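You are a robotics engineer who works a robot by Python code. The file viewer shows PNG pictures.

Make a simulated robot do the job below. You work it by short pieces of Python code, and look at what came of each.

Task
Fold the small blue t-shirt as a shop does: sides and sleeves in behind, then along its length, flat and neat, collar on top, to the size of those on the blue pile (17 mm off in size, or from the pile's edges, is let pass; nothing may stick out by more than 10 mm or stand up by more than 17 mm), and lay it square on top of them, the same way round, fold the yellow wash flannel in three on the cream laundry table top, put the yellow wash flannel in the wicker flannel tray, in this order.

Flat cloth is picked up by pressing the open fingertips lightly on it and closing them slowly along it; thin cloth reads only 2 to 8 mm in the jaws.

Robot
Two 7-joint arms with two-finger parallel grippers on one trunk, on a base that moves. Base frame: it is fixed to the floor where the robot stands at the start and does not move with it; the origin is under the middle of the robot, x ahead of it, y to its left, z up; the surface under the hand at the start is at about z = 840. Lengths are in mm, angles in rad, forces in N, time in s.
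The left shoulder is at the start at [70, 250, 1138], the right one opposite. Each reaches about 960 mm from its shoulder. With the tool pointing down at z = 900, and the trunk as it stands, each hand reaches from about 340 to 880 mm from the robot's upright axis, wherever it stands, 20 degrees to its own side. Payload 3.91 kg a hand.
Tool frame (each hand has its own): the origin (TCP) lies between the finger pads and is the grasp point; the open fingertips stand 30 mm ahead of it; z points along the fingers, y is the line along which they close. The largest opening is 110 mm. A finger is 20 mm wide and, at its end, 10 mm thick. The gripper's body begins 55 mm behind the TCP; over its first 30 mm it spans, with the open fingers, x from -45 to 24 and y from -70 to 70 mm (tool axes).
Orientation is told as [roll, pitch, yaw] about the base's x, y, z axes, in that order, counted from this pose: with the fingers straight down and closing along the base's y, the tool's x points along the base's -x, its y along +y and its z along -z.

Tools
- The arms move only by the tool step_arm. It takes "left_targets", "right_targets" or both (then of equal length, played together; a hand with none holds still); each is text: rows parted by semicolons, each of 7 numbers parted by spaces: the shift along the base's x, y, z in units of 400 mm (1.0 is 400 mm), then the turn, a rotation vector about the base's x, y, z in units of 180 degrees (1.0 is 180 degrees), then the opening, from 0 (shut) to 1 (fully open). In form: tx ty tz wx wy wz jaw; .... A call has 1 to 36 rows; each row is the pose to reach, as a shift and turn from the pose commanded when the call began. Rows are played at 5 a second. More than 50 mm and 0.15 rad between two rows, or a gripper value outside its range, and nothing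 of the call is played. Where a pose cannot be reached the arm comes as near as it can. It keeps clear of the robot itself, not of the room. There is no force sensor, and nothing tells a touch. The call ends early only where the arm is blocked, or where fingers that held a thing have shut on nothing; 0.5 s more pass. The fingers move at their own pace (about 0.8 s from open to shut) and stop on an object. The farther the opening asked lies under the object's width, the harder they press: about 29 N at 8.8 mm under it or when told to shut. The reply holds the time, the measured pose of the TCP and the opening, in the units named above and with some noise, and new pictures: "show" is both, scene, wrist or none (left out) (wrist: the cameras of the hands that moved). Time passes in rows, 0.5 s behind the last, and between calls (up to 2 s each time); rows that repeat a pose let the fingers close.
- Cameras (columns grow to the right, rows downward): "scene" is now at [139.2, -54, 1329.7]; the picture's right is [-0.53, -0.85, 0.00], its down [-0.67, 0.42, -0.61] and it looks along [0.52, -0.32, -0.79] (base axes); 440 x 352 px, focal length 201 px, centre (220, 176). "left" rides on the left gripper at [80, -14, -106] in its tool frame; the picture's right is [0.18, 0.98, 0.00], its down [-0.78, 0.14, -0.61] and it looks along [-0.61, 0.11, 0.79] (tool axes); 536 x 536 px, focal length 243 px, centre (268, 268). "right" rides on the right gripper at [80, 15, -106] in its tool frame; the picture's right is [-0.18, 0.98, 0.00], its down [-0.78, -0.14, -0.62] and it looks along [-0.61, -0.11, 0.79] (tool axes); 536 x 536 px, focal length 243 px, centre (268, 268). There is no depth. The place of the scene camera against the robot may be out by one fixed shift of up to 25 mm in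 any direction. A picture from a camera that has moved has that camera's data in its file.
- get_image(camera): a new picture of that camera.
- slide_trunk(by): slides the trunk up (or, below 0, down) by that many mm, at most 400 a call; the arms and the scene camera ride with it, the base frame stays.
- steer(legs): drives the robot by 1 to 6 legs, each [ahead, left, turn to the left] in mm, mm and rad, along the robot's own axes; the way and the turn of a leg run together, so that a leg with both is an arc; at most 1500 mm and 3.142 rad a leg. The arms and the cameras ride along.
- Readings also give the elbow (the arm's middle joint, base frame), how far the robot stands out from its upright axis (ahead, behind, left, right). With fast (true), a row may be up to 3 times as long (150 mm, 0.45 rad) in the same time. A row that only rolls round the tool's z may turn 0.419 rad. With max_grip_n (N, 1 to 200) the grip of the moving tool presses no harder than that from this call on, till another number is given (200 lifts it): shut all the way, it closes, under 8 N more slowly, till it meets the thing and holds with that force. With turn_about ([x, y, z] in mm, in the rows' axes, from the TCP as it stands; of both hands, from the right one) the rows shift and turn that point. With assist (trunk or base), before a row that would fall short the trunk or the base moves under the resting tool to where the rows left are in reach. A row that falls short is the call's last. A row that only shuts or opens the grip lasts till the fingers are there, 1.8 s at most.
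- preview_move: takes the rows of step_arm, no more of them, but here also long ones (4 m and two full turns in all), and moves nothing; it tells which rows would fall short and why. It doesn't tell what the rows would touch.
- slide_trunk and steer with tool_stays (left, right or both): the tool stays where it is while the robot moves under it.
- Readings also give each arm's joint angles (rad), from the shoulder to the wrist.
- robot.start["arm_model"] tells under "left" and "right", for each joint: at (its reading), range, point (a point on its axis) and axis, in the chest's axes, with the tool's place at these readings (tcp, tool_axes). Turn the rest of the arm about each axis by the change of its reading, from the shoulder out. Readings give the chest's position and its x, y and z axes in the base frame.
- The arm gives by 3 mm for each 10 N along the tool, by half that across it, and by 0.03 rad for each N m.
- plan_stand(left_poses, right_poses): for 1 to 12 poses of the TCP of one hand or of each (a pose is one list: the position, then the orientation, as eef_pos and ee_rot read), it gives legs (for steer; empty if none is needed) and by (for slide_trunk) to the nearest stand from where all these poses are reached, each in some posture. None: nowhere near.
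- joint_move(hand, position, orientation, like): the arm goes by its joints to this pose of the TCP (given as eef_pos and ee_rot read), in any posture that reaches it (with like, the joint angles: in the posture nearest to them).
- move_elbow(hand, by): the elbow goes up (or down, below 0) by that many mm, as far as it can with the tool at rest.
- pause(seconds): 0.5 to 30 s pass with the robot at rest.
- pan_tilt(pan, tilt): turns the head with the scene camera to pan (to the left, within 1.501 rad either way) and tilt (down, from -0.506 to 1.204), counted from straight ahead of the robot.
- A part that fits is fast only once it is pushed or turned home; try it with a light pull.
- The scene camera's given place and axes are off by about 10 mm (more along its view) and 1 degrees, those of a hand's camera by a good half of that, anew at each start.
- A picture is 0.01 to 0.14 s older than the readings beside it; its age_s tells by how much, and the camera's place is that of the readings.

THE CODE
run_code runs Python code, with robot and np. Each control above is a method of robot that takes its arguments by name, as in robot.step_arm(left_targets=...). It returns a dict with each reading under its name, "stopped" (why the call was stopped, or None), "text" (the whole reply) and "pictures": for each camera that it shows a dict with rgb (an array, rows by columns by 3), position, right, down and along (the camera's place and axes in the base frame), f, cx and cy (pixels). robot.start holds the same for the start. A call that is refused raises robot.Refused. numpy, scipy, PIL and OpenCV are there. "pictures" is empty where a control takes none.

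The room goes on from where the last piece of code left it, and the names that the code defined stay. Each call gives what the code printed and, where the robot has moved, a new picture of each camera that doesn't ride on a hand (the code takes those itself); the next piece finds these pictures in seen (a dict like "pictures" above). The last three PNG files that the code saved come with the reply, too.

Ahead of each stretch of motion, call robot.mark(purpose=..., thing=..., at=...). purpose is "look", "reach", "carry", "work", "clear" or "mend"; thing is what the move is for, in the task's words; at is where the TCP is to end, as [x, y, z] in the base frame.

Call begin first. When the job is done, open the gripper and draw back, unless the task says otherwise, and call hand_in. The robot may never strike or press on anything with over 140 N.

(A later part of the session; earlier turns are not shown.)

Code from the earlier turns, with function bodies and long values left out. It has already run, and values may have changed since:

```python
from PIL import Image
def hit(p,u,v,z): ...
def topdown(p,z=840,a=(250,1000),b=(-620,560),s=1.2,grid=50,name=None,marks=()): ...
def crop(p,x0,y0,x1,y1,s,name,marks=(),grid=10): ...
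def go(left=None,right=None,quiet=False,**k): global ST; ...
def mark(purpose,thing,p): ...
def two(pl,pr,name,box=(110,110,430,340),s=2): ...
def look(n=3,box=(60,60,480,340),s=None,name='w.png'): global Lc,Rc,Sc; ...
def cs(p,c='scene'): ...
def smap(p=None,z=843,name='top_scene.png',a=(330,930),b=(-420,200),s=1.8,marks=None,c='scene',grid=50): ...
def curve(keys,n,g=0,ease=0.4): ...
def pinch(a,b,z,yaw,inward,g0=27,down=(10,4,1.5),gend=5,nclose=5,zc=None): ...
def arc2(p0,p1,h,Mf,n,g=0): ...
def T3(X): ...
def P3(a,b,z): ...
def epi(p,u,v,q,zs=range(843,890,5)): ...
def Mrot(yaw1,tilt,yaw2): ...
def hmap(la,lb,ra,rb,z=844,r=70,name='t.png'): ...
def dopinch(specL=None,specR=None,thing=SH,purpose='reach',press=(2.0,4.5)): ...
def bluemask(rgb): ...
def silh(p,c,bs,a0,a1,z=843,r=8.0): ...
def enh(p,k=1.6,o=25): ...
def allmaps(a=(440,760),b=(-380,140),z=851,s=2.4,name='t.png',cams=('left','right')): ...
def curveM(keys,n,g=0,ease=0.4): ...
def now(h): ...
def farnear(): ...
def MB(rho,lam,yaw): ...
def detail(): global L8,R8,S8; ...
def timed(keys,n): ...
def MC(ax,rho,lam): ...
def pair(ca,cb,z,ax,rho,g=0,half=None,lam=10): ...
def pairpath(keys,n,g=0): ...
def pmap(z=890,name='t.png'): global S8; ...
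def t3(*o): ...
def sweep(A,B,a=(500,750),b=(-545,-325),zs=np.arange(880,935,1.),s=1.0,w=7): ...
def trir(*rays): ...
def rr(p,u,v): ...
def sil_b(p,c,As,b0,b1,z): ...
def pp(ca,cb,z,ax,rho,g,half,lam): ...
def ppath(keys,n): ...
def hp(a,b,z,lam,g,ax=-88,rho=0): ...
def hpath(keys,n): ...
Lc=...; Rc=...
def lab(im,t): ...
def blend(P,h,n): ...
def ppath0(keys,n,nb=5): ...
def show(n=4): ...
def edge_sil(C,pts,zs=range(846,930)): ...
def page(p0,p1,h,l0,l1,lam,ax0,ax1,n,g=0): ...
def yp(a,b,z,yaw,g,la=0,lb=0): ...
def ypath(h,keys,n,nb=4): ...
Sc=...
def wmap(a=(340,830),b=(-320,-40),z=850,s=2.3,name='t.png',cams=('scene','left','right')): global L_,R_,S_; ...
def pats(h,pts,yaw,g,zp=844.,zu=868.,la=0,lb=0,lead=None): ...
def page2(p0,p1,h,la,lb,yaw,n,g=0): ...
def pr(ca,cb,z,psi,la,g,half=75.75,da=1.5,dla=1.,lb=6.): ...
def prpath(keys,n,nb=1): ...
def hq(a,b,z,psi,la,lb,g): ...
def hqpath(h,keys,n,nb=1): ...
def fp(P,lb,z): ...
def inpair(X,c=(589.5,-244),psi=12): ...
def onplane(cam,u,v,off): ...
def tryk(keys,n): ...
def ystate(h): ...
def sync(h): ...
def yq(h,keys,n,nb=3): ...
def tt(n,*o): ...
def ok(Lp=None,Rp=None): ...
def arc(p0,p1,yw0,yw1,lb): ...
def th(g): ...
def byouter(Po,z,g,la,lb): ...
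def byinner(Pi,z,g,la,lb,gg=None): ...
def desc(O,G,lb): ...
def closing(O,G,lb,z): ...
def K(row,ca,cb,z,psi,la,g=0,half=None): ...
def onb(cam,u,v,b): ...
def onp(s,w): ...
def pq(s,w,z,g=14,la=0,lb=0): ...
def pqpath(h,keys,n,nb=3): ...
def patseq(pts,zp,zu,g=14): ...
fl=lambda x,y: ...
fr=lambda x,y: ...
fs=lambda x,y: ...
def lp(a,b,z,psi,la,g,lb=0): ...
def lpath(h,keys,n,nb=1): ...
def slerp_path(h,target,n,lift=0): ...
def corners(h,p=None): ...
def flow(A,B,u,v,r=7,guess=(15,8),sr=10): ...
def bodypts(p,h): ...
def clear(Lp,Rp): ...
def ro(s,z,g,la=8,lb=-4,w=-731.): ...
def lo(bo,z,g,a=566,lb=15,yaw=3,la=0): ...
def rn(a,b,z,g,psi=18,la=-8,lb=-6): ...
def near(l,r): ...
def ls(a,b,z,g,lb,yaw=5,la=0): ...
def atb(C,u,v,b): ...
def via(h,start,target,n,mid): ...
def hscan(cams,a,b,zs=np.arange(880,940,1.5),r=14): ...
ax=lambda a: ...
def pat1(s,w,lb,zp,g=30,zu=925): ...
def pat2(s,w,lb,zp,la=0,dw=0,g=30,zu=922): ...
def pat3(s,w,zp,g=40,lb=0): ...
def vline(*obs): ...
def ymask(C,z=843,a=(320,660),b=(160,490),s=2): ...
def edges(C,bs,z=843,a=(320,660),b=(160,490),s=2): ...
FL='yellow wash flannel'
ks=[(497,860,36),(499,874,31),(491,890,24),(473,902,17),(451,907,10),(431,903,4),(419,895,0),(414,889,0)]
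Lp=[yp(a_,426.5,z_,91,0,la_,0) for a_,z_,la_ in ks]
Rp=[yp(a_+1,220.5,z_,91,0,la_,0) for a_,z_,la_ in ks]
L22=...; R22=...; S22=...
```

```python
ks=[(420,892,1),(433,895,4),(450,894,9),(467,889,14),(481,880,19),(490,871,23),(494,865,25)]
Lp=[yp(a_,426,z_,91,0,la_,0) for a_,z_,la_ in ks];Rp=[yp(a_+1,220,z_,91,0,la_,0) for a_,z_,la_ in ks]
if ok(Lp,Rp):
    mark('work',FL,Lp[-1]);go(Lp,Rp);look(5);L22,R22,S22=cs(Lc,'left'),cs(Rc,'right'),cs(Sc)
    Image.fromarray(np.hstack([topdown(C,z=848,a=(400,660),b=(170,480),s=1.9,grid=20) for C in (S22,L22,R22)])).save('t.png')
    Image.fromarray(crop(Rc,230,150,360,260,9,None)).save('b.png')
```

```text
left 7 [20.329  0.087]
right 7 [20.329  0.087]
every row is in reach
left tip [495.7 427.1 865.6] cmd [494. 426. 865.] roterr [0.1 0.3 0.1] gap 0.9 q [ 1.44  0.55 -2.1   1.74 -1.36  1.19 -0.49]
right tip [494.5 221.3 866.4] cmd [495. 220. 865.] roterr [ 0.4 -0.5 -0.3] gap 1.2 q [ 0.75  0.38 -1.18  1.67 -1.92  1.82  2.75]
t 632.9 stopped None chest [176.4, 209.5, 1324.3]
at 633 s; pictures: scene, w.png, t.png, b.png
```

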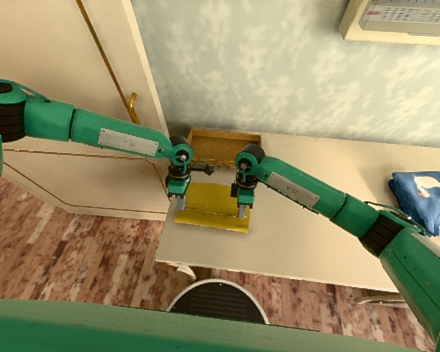

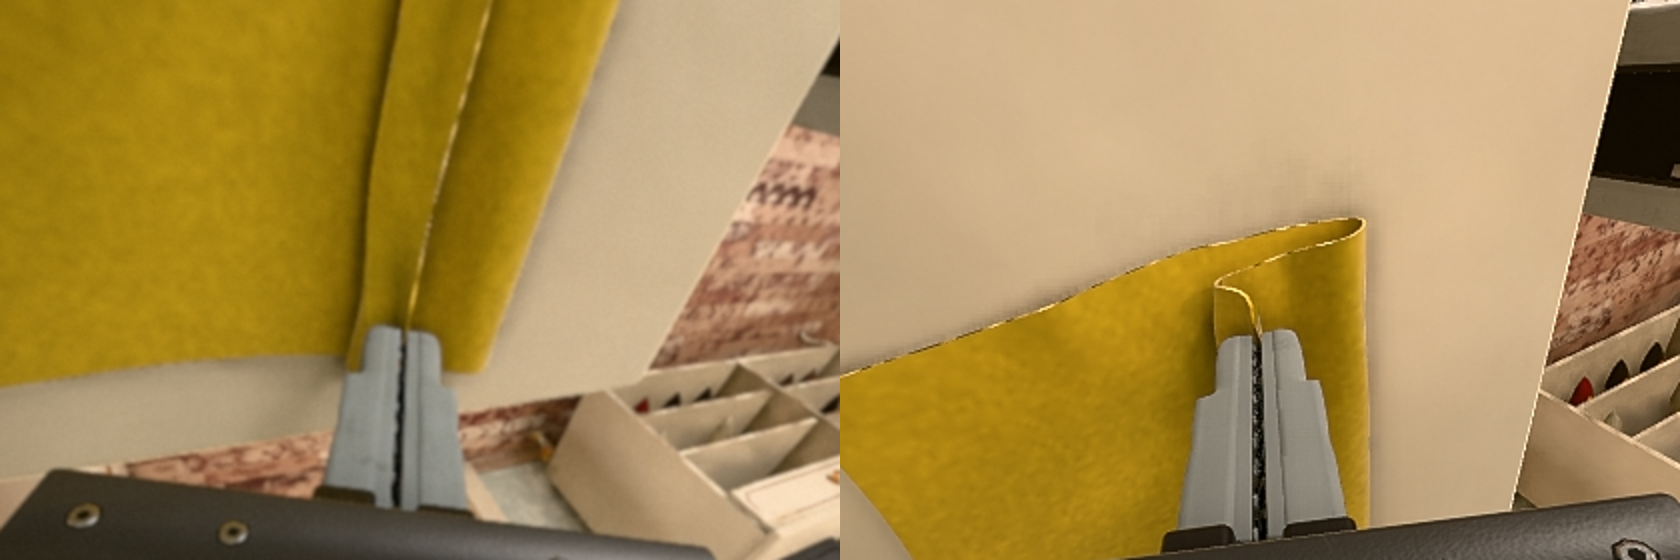

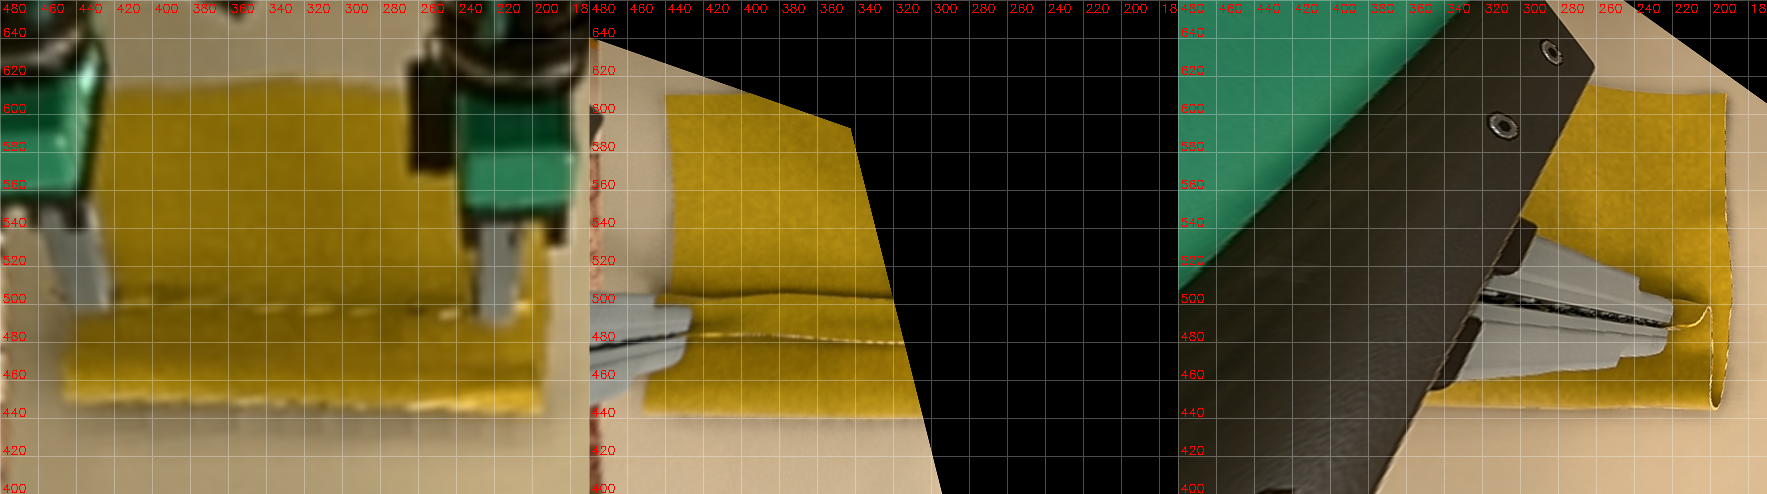

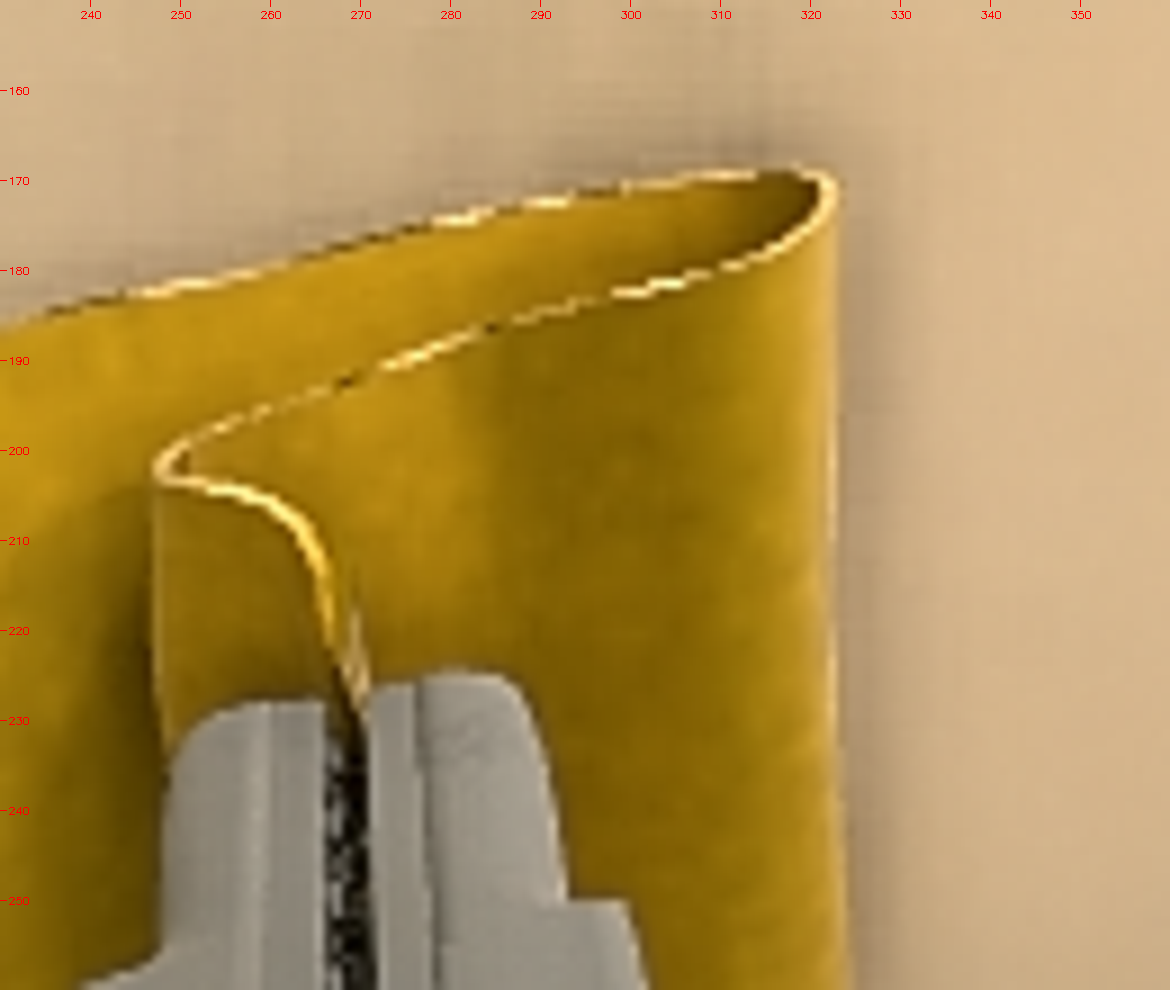

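```python
ks=[(499,864,28),(505,862,31),(511,860,33),(517,858,35),(522,856,37),(526,854,38)]
Lp=[yp(a_,426,z_,91,0,la_,0) for a_,z_,la_ in ks];Rp=[yp(a_+1,219.5,z_,91,0,la_,0) for a_,z_,la_ in ks]
if ok(Lp,Rp):
    mark('work',FL,Lp[-1]);go(Lp,Rp);look(5);L22,R22,S22=cs(Lc,'left'),cs(Rc,'right'),cs(Sc)
    Image.fromarray(np.hstack([topdown(C,z=848,a=(400,660),b=(170,480),s=1.9,grid=20) for C in (S22,L22,R22)])).save('t.png')
    Image.fromarray(crop(Rc,230,150,360,260,9,None)).save('b.png')
```

```text
left 6 [7.872 0.052]
right 6 [7.872 0.052]
every row is in reach
left tip [527.1 426.3 854.3] cmd [526. 426. 854.] roterr [0.2 0.3 0.1] gap 0.9 q [ 1.35  0.45 -2.05  1.42 -1.14  1.4  -0.73]
right tip [527.  220.6 854.7] cmd [527.  219.5 854. ] roterr [ 0.2 -0.2 -0.2] gap 1.2 q [ 0.91  0.31 -1.34  1.35 -1.62  1.78  2.6 ]
t 634.6 stopped None chest [177.2, 209.1, 1324.8]
at 635 s; pictures: scene, w.png, t.png, b.png
```

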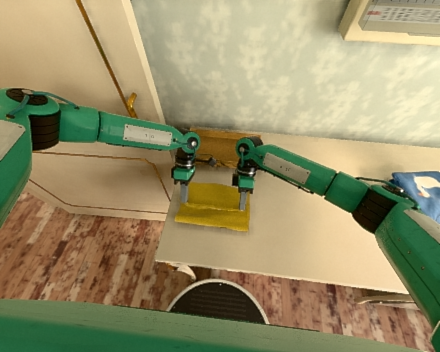

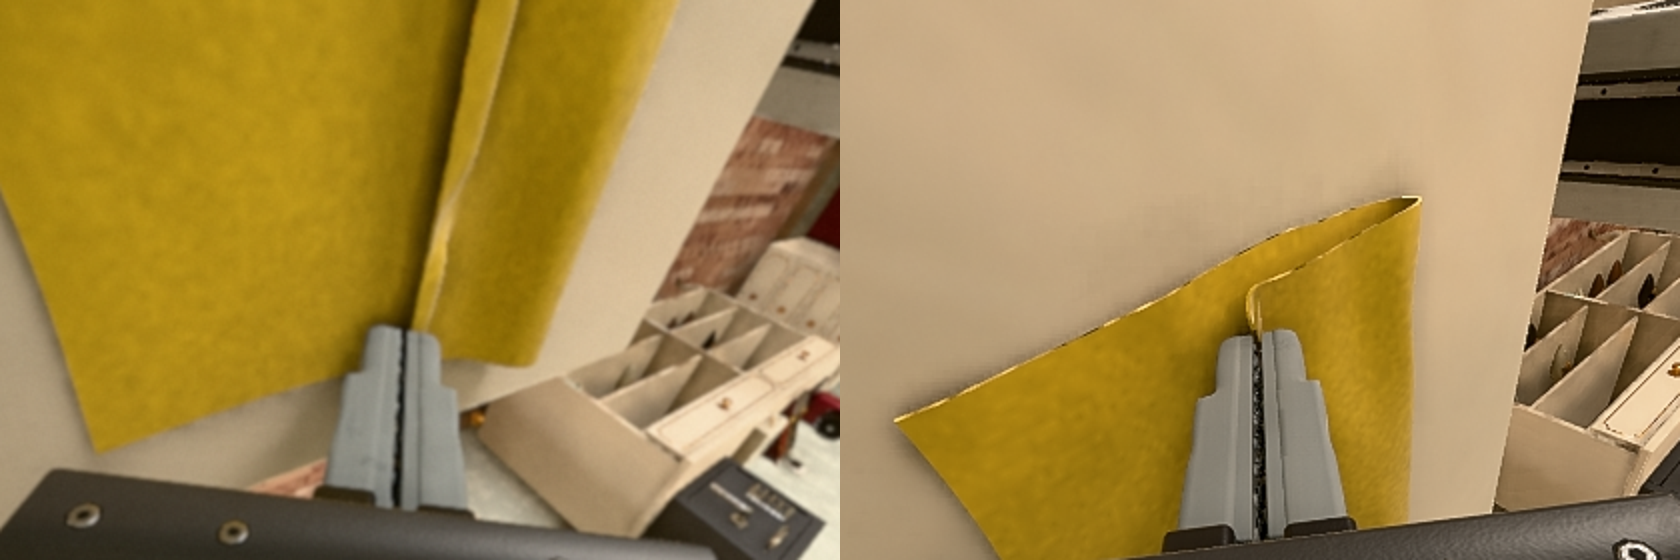

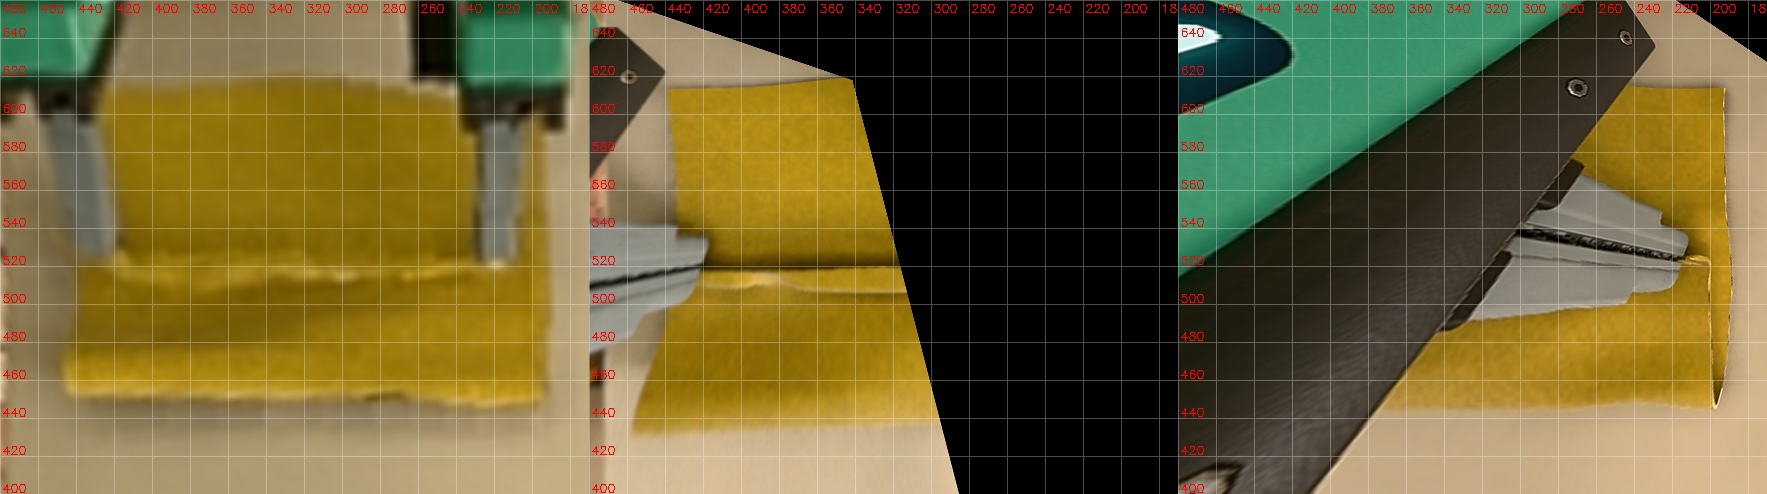

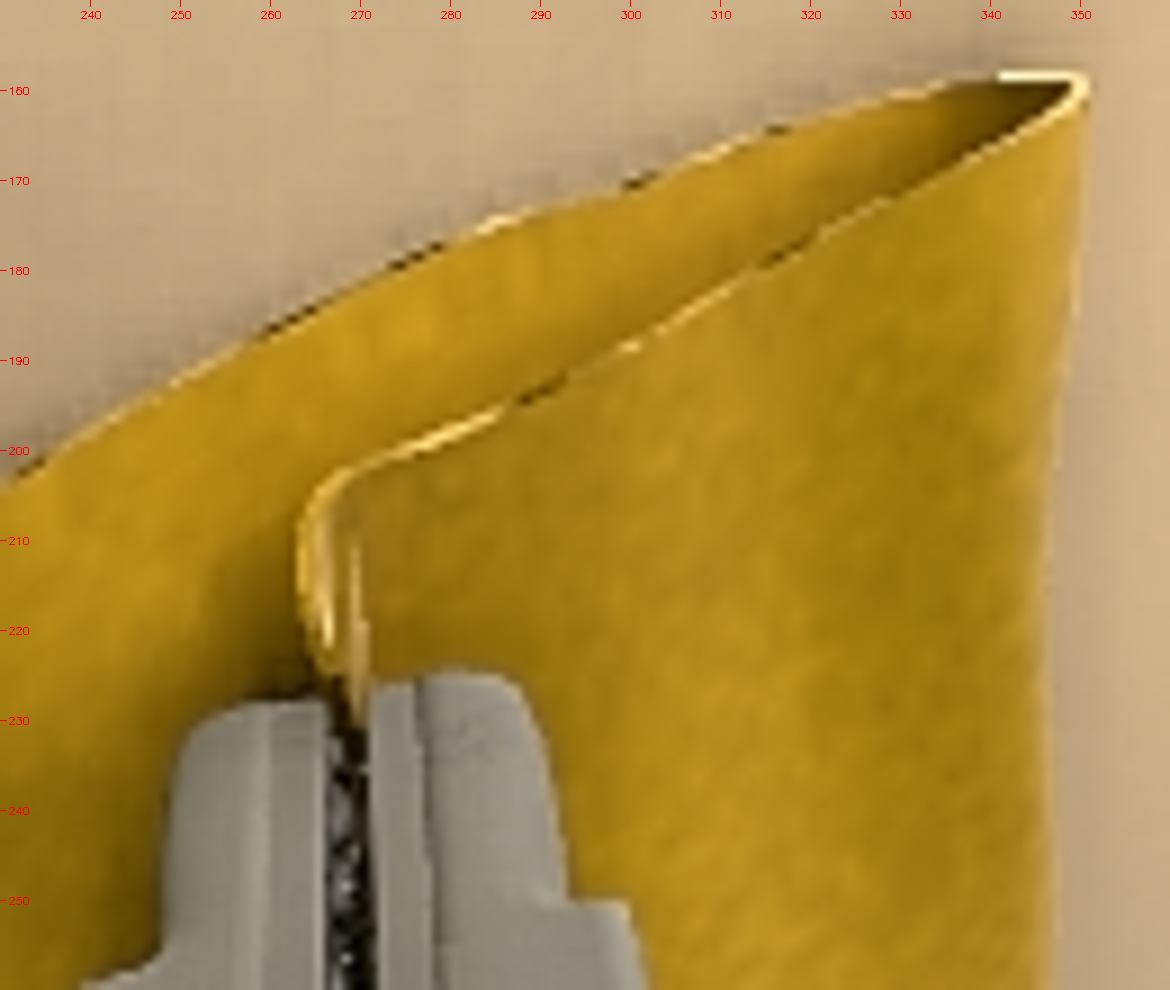

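```python
rel=[(524,853,38,0),(524,856,38,12),(527,860,37,18),(538,869,33,18),(556,877,27,17),(577,879,20,16),(595,876,13,15),(607,870,7,15),(612,863,3,15),(613,857,0,15)]
Lp=[yp(a_-1,426-0.2*i,z_,91,g_,la_,0) for i,(a_,z_,la_,g_) in enumerate(rel)];Rp=[yp(a_+1,219.5-0.2*i,z_,91,g_,la_,0) for i,(a_,z_,la_,g_) in enumerate(rel)]
if ok(Lp,Rp):
    mark('reach',FL,Lp[-1]);go(Lp,Rp);show(5);L23,R23,S23=cs(Lc,'left'),cs(Rc,'right'),cs(Sc)
    Image.fromarray(np.hstack([topdown(L23,z=842.5,a=(560,660),b=(380,480),s=7,grid=10,marks=[tuple(T3(X)[:2]) for X in corners('left').values()]),topdown(R23,z=842.5,a=(560,660),b=(170,270),s=7,grid=10,marks=[tuple(T3(X)[:2]) for X in corners('right').values()])])).save('t.png')
    Image.fromarray(np.hstack([topdown(C,z=846,a=(400,660),b=(170,480),s=1.9,grid=20) for C in (S23,L23,R23)])).save('a.png')
```

```text
left 10 [18.031  0.122]
right 10 [18.031  0.122]
every row is in reach
left tip [612.  425.2 858. ] cmd [612.  424.2 857. ] roterr [0.2 0.3 0.3] gap 15.4 q [ 1.5   0.52 -2.14  1.69 -1.72  0.99 -0.33]
right tip [613.6 218.5 858.7] cmd [614.  217.7 857. ] roterr [ 0.3 -0.1 -0.1] gap 15.4 q [ 0.98  0.41 -1.41  1.61 -2.12  1.49  2.75]
t 637.8 stopped None chest [177.1, 209.4, 1324.3]
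at 638 s; pictures: scene, w.png, t.png, a.png
```

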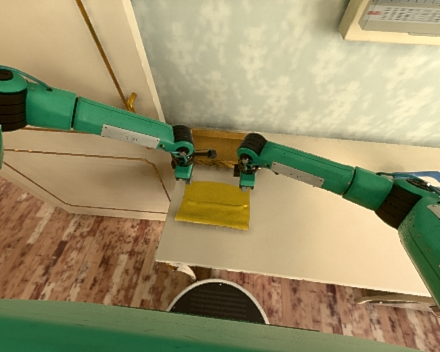

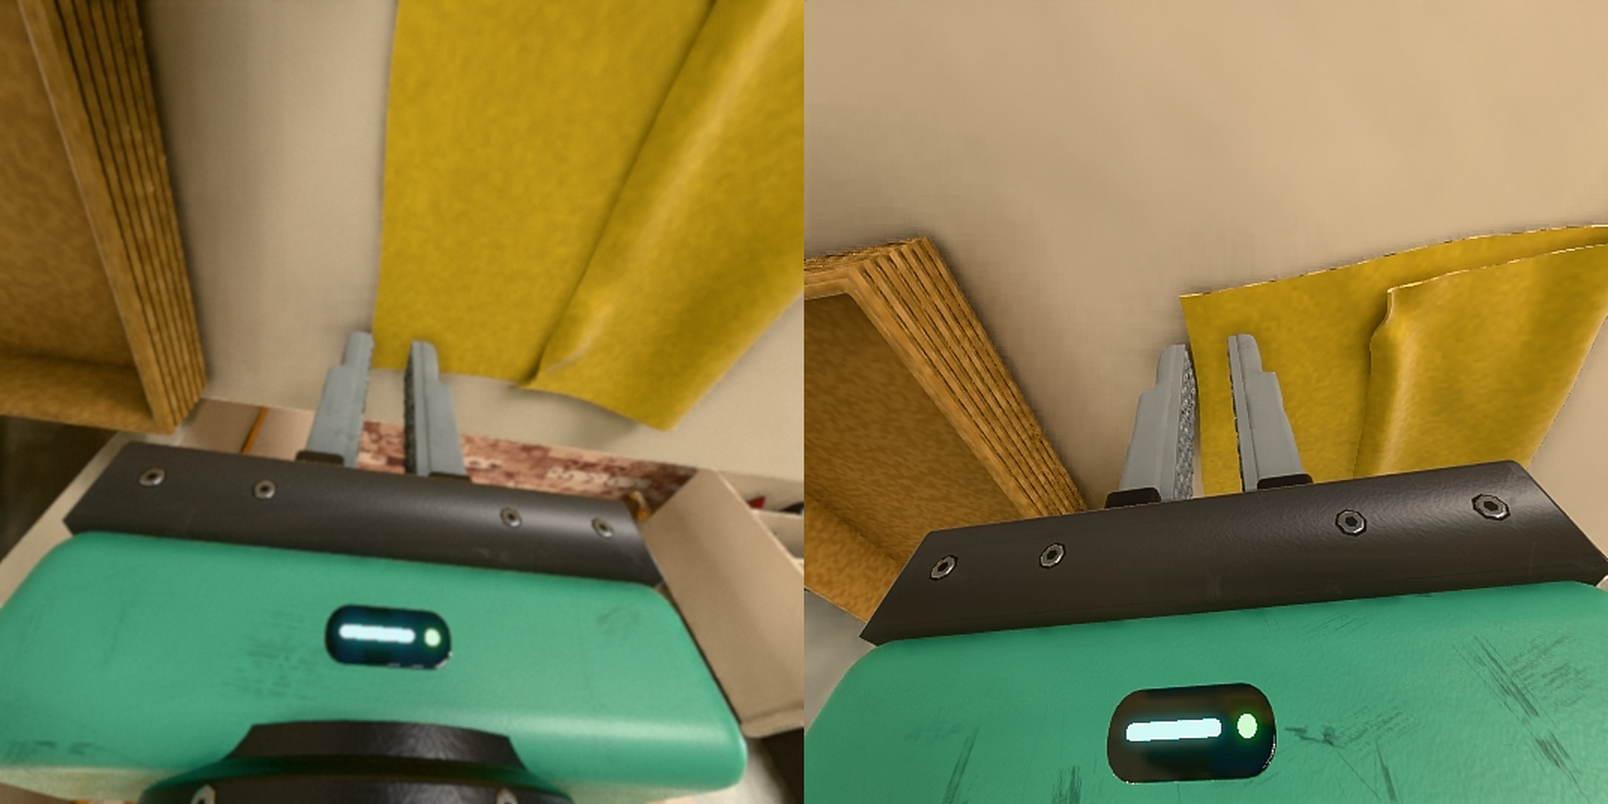

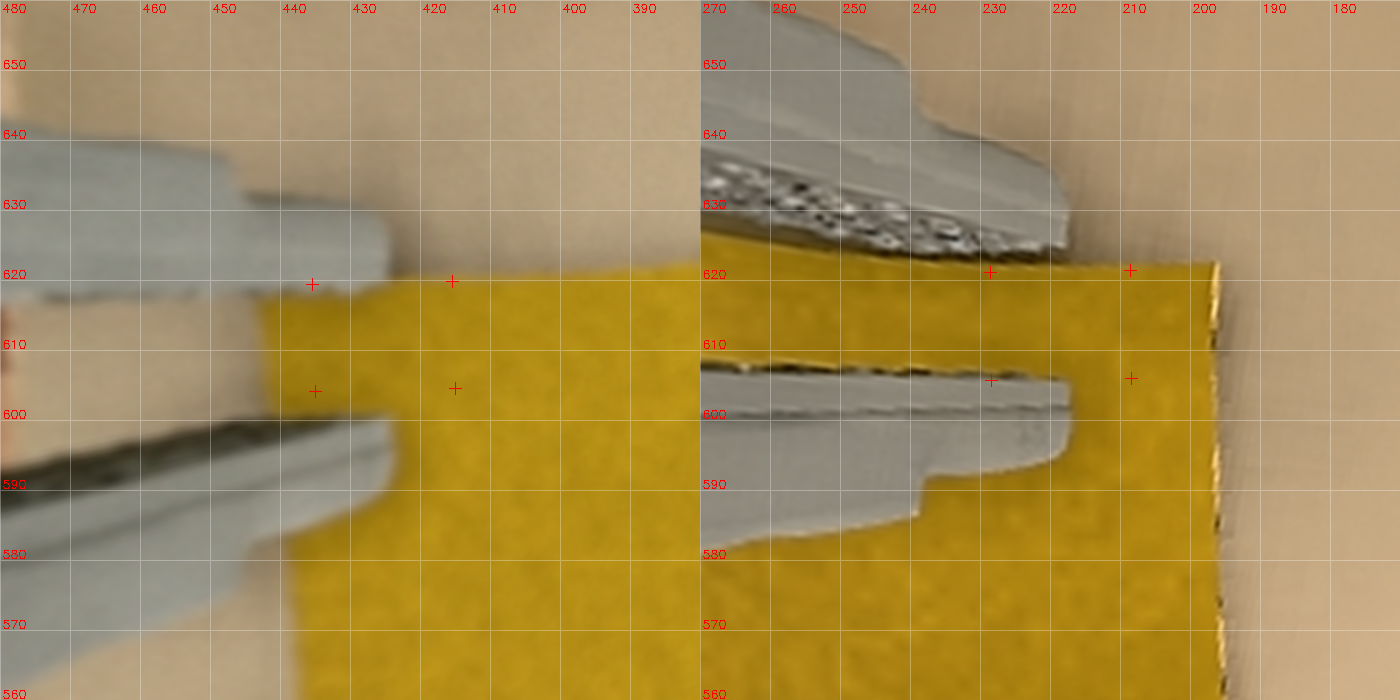

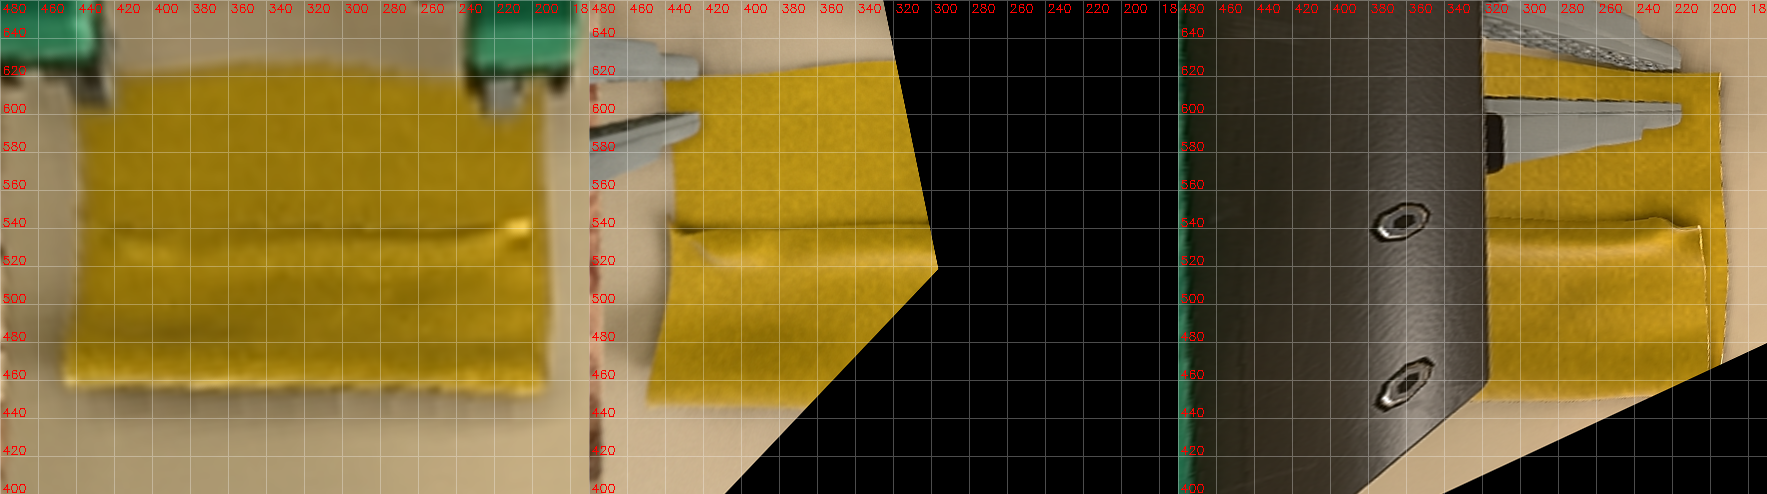

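```python
def byfar(af,b,z,g,la=0,lb=0,gg=None):
    "far finger's inner tip edge at (af,z)"
    return yp(af-g/2*np.cos(np.radians(la)),b,z+g/2*np.sin(np.radians(la)),91,g if gg is None else gg,la,lb)
def seq(b0,b,lb,da):
    s=[byfar(606+da,b0+0.2*(b-b0),864,14,1,lb*.3),byfar(578+da,b0+0.6*(b-b0),868,14,2,lb*.7),byfar(553+da,b,863,14,2,lb),byfar(547+da,b,853,14,2,lb),byfar(547+da,b,845,14,2,lb),byfar(547+da,b,842,14,2,lb)]
    s+=[byfar(547+da,b,842,g,2,lb) for g in (18,23,27,27)]
    return s
Lp=seq(424,402,2,-0.5);Rp=seq(218,240,-2,2)
c=clear(Lp,Rp);print(c)
if min(c)>20 and ok(Lp,Rp):
    mark('work',FL,Lp[-1]);go(Lp,Rp);look(5);L23,R23,S23=cs(Lc,'left'),cs(Rc,'right'),cs(Sc)
    Image.fromarray(np.hstack([topdown(C,z=845,a=(400,660),b=(170,480),s=1.9,grid=20) for C in (S23,L23,R23)])).save('a.png')
```

```text
[56, 42, 29, 29, 29, 29, 29, 29, 29, 29]
left 10 [29.015  0.022]
right 10 [29.015  0.022]
every row is in reach
left tip [534.4 402.3 844.8] cmd [533.  402.  842.5] roterr [ 0.4 -0.   0.2] gap 26.7 q [ 1.46  0.52 -2.17  1.86 -1.85  0.96 -0.13]
right tip [536.7 241.3 846. ] cmd [535.5 240.  842.5] roterr [ 0.2 -0.6 -0.1] gap 26.8 q [ 0.89  0.42 -1.44  1.77 -2.18  1.5   2.89]
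t 639.9 stopped None chest [176.1, 209.7, 1325.4]
at 640 s; pictures: scene, w.png, a.png
```

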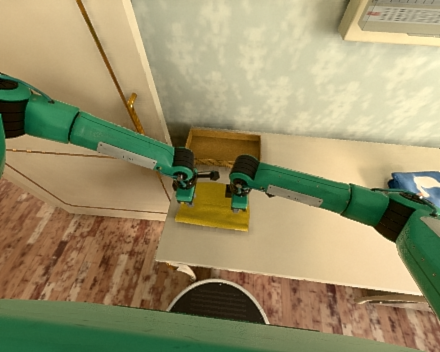

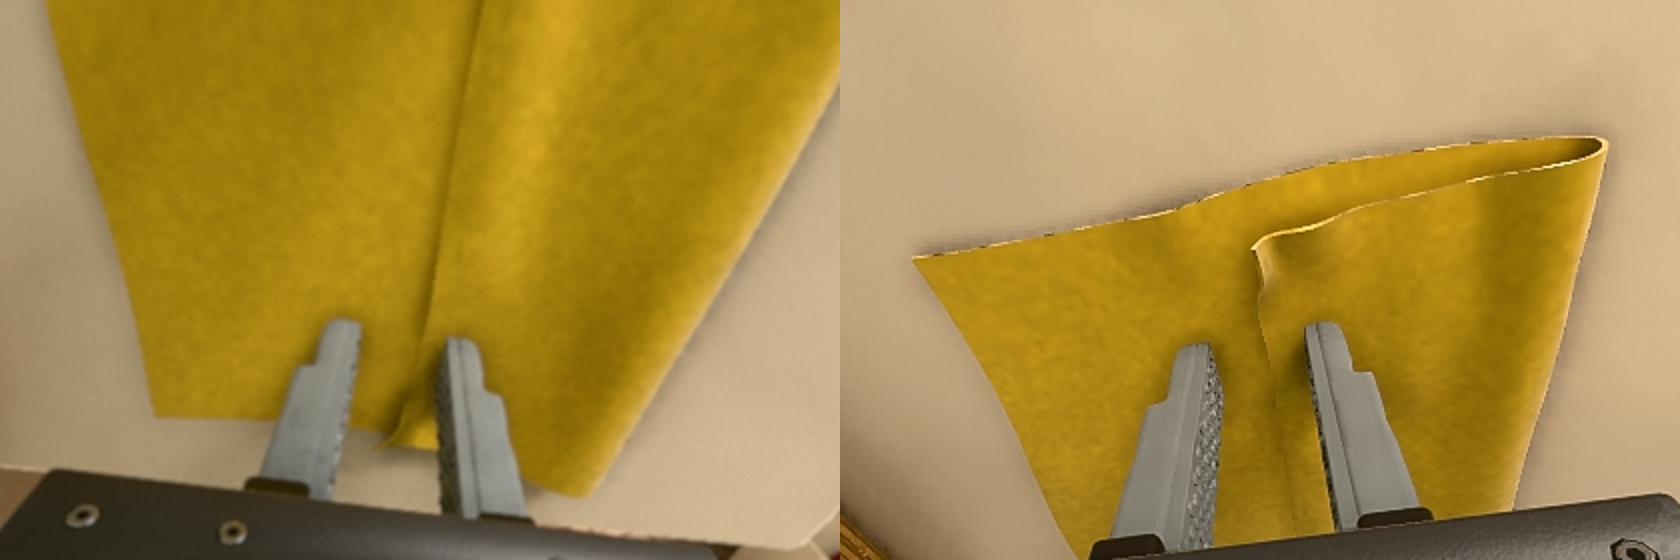

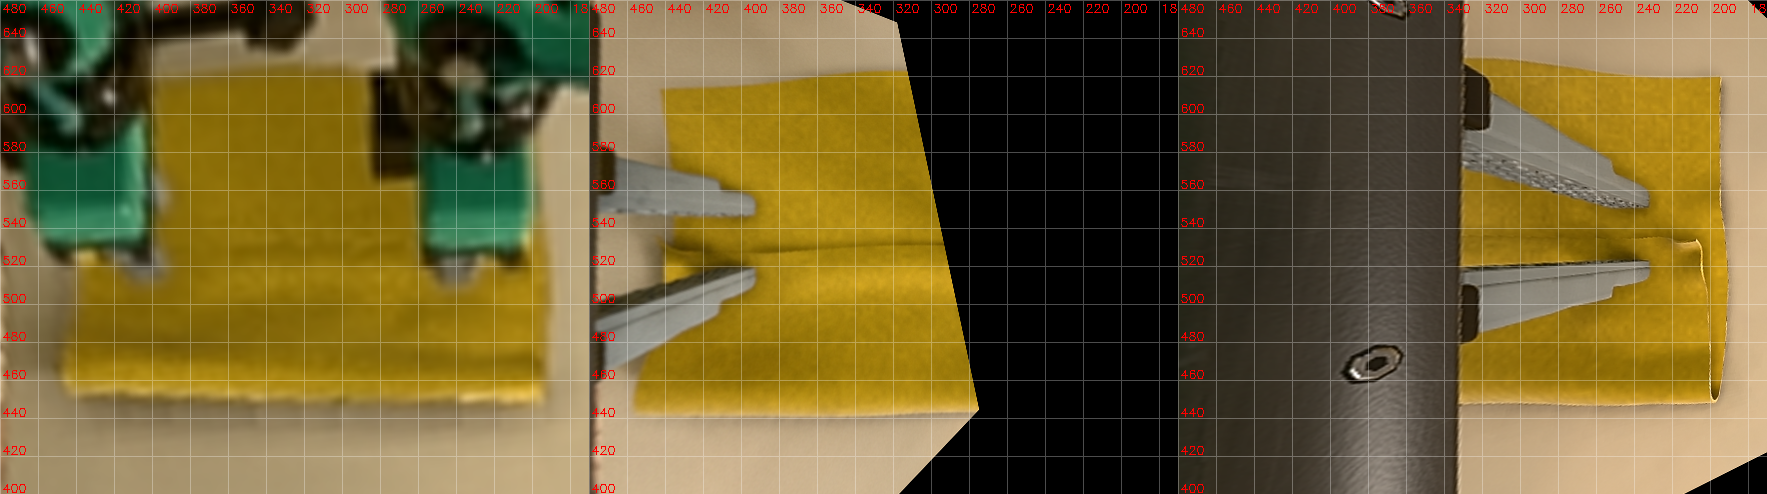

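```python
def seq2(b,lb,da):
    s=[byfar(547+da,b,849,27,2,lb),byfar(539+da,b,855,20,2,lb),byfar(524+da,b,855,13,2,lb),byfar(518+da,b,850,13,2,lb),byfar(517+da,b,843.5,13,1.7,lb),byfar(517+da,b,842.5,13,1.7,lb)]
    s+=[byfar(517+da,b,842.5,g,1.7,lb) for g in (24,36,48,59,68,74,74)]
    return s
Lp=seq2(402,2,-2);Rp=seq2(240,-2,3)
if ok(Lp,Rp):
    mark('work',FL,Lp[-1]);go(Lp,Rp);look(5);L23,R23,S23=cs(Lc,'left'),cs(Rc,'right'),cs(Sc)
    Image.fromarray(np.hstack([topdown(C,z=845,a=(400,660),b=(170,480),s=1.9,grid=20) for C in (S23,L23,R23)])).save('a.png')
```

```text
left 13 [11.503  0.005]
right 13 [11.503  0.005]
every row is in reach
left tip [479.  402.3 845.7] cmd [478.  402.  843.6] roterr [ 0.4 -0.1  0.2] gap 74.0 q [ 1.45  0.55 -2.2   2.01 -1.99  0.98  0.04]
right tip [483.4 241.1 846.8] cmd [483.  240.  843.6] roterr [ 0.1 -0.7 -0.1] gap 74.4 q [ 0.85  0.44 -1.48  1.91 -2.24  1.53  3.01]
t 642.6 stopped None chest [175.9, 209.8, 1324.2]
at 643 s; pictures: scene, w.png, a.png
```

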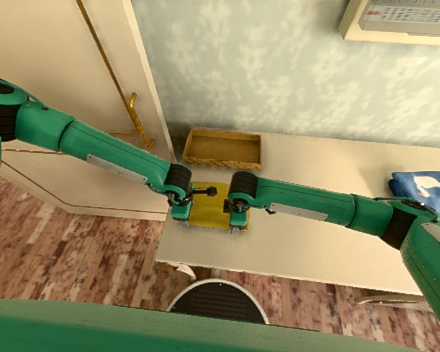

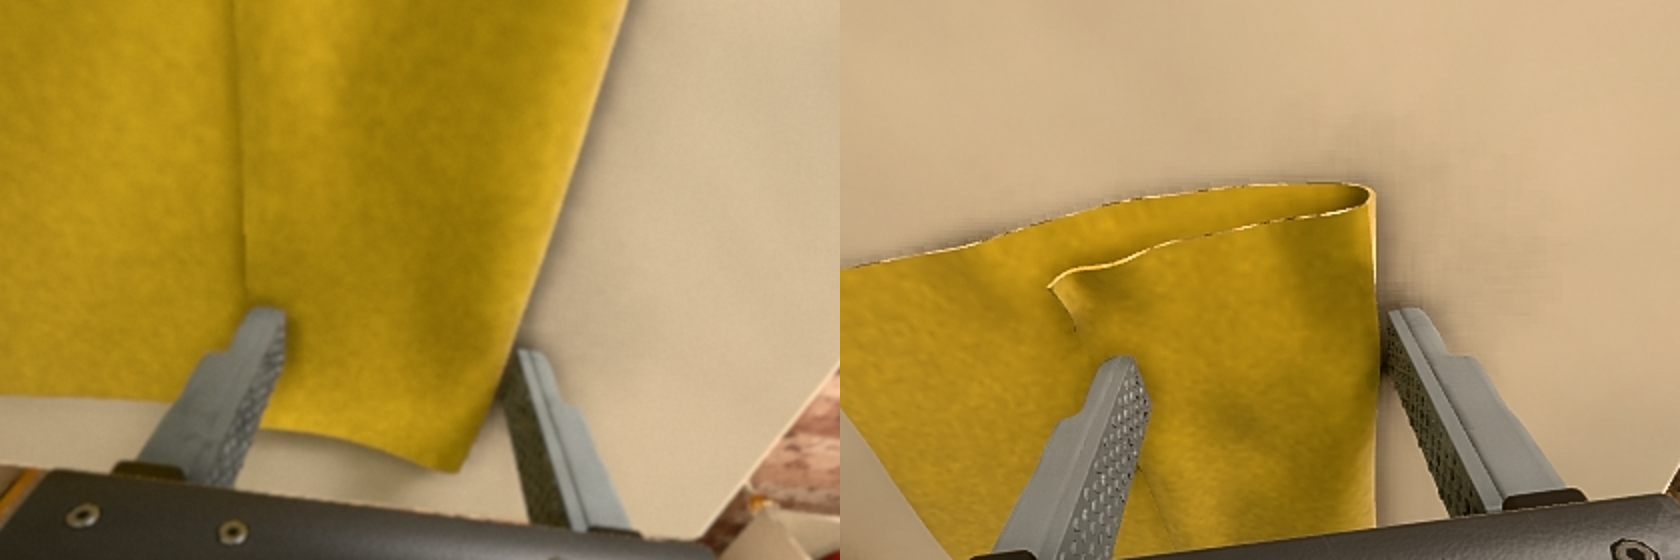

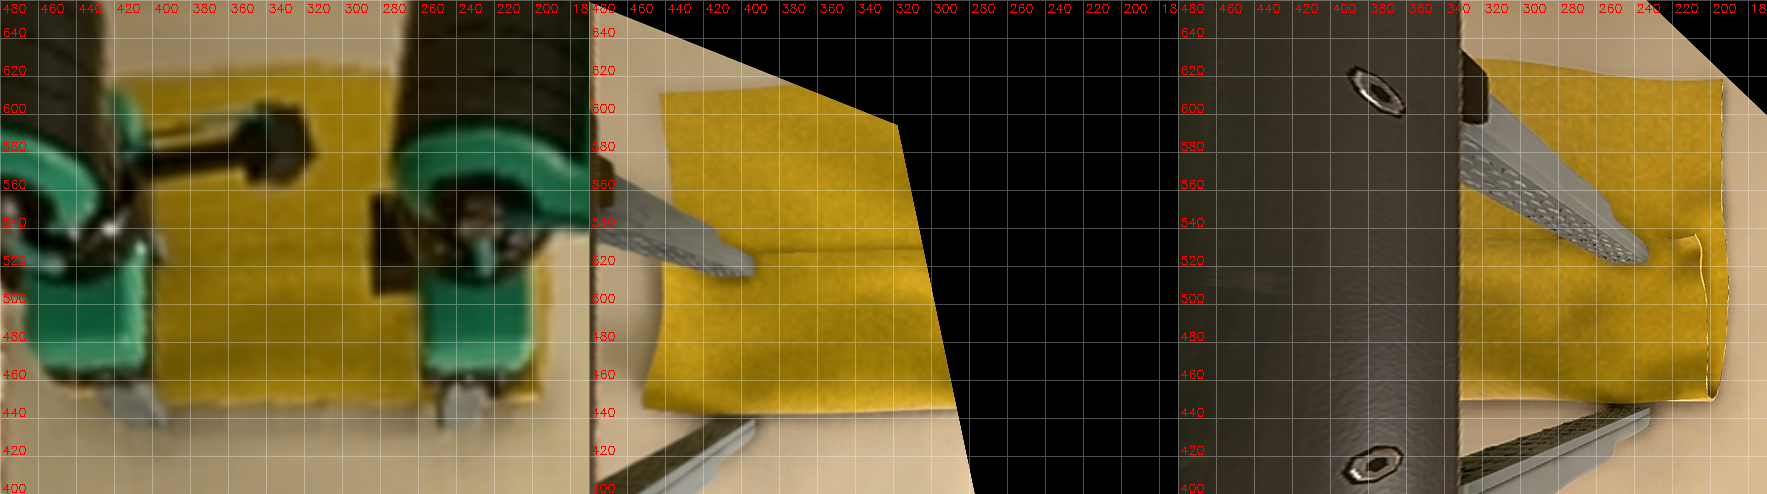

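```python
def seq3(b,b1,lb,a0,a1,aend):
    s=[byfar(a0,b,851,74,1.7,lb),byfar(a0+4,b,863,58,2,lb),byfar(a0+10,b,866,36,2,lb),byfar(a1-2,b,861,18,2,lb),byfar(a1,b,852,14,2,lb),byfar(a1,b,844,14,2,lb),byfar(a1,b,842,14,2,lb)]
    s+=[byfar(a1,b,842,g,2,lb) for g in (19,23.5,23.5)]
    s+=[byfar(a1,b,848,23.5,2,lb),byfar(a1+10,b+0.15*(b1-b),861,22,2,lb),byfar(a1+38,b+0.5*(b1-b),868,18,1,lb/2),byfar(aend-18,b+0.85*(b1-b),865,15,0,0),byfar(aend-2,b1,858,15,0,0),byfar(aend,b1,852,15,0,0)]
    return s
Lp=seq3(402,422,2,515,532,623);Rp=seq3(240,217,-2,520,538,626)
if ok(Lp,Rp):
    mark('work',FL,Lp[8]);go(Lp,Rp);show(5);L23,R23,S23=cs(Lc,'left'),cs(Rc,'right'),cs(Sc)
    Image.fromarray(np.hstack([topdown(L23,z=842.5,a=(560,660),b=(380,480),s=7,grid=10,marks=[tuple(T3(X)[:2]) for X in corners('left').values()]),topdown(R23,z=842.5,a=(560,660),b=(170,270),s=7,grid=10,marks=[tuple(T3(X)[:2]) for X in corners('right').values()])])).save('t.png')
    Image.fromarray(np.hstack([topdown(C,z=846,a=(400,660),b=(170,480),s=1.9,grid=20) for C in (S23,L23,R23)])).save('a.png')
```

```text
left 16 [36.689  0.025]
right 16 [33.969  0.025]
every row is in reach
left tip [615.3 423.4 853.2] cmd [615.5 422.  852. ] roterr [0.3 0.1 0.1] gap 14.5 q [ 1.5   0.5  -2.15  1.67 -1.72  0.97 -0.34]
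right tip [618.2 217.9 852.8] cmd [618.5 217.  852. ] roterr [-0.1 -0.2 -0. ] gap 15.0 q [ 0.97  0.4  -1.41  1.58 -2.13  1.49  2.74]
t 646.4 stopped None chest [176.9, 209.2, 1324.6]
at 646 s; pictures: scene, w.png, t.png, a.png
```

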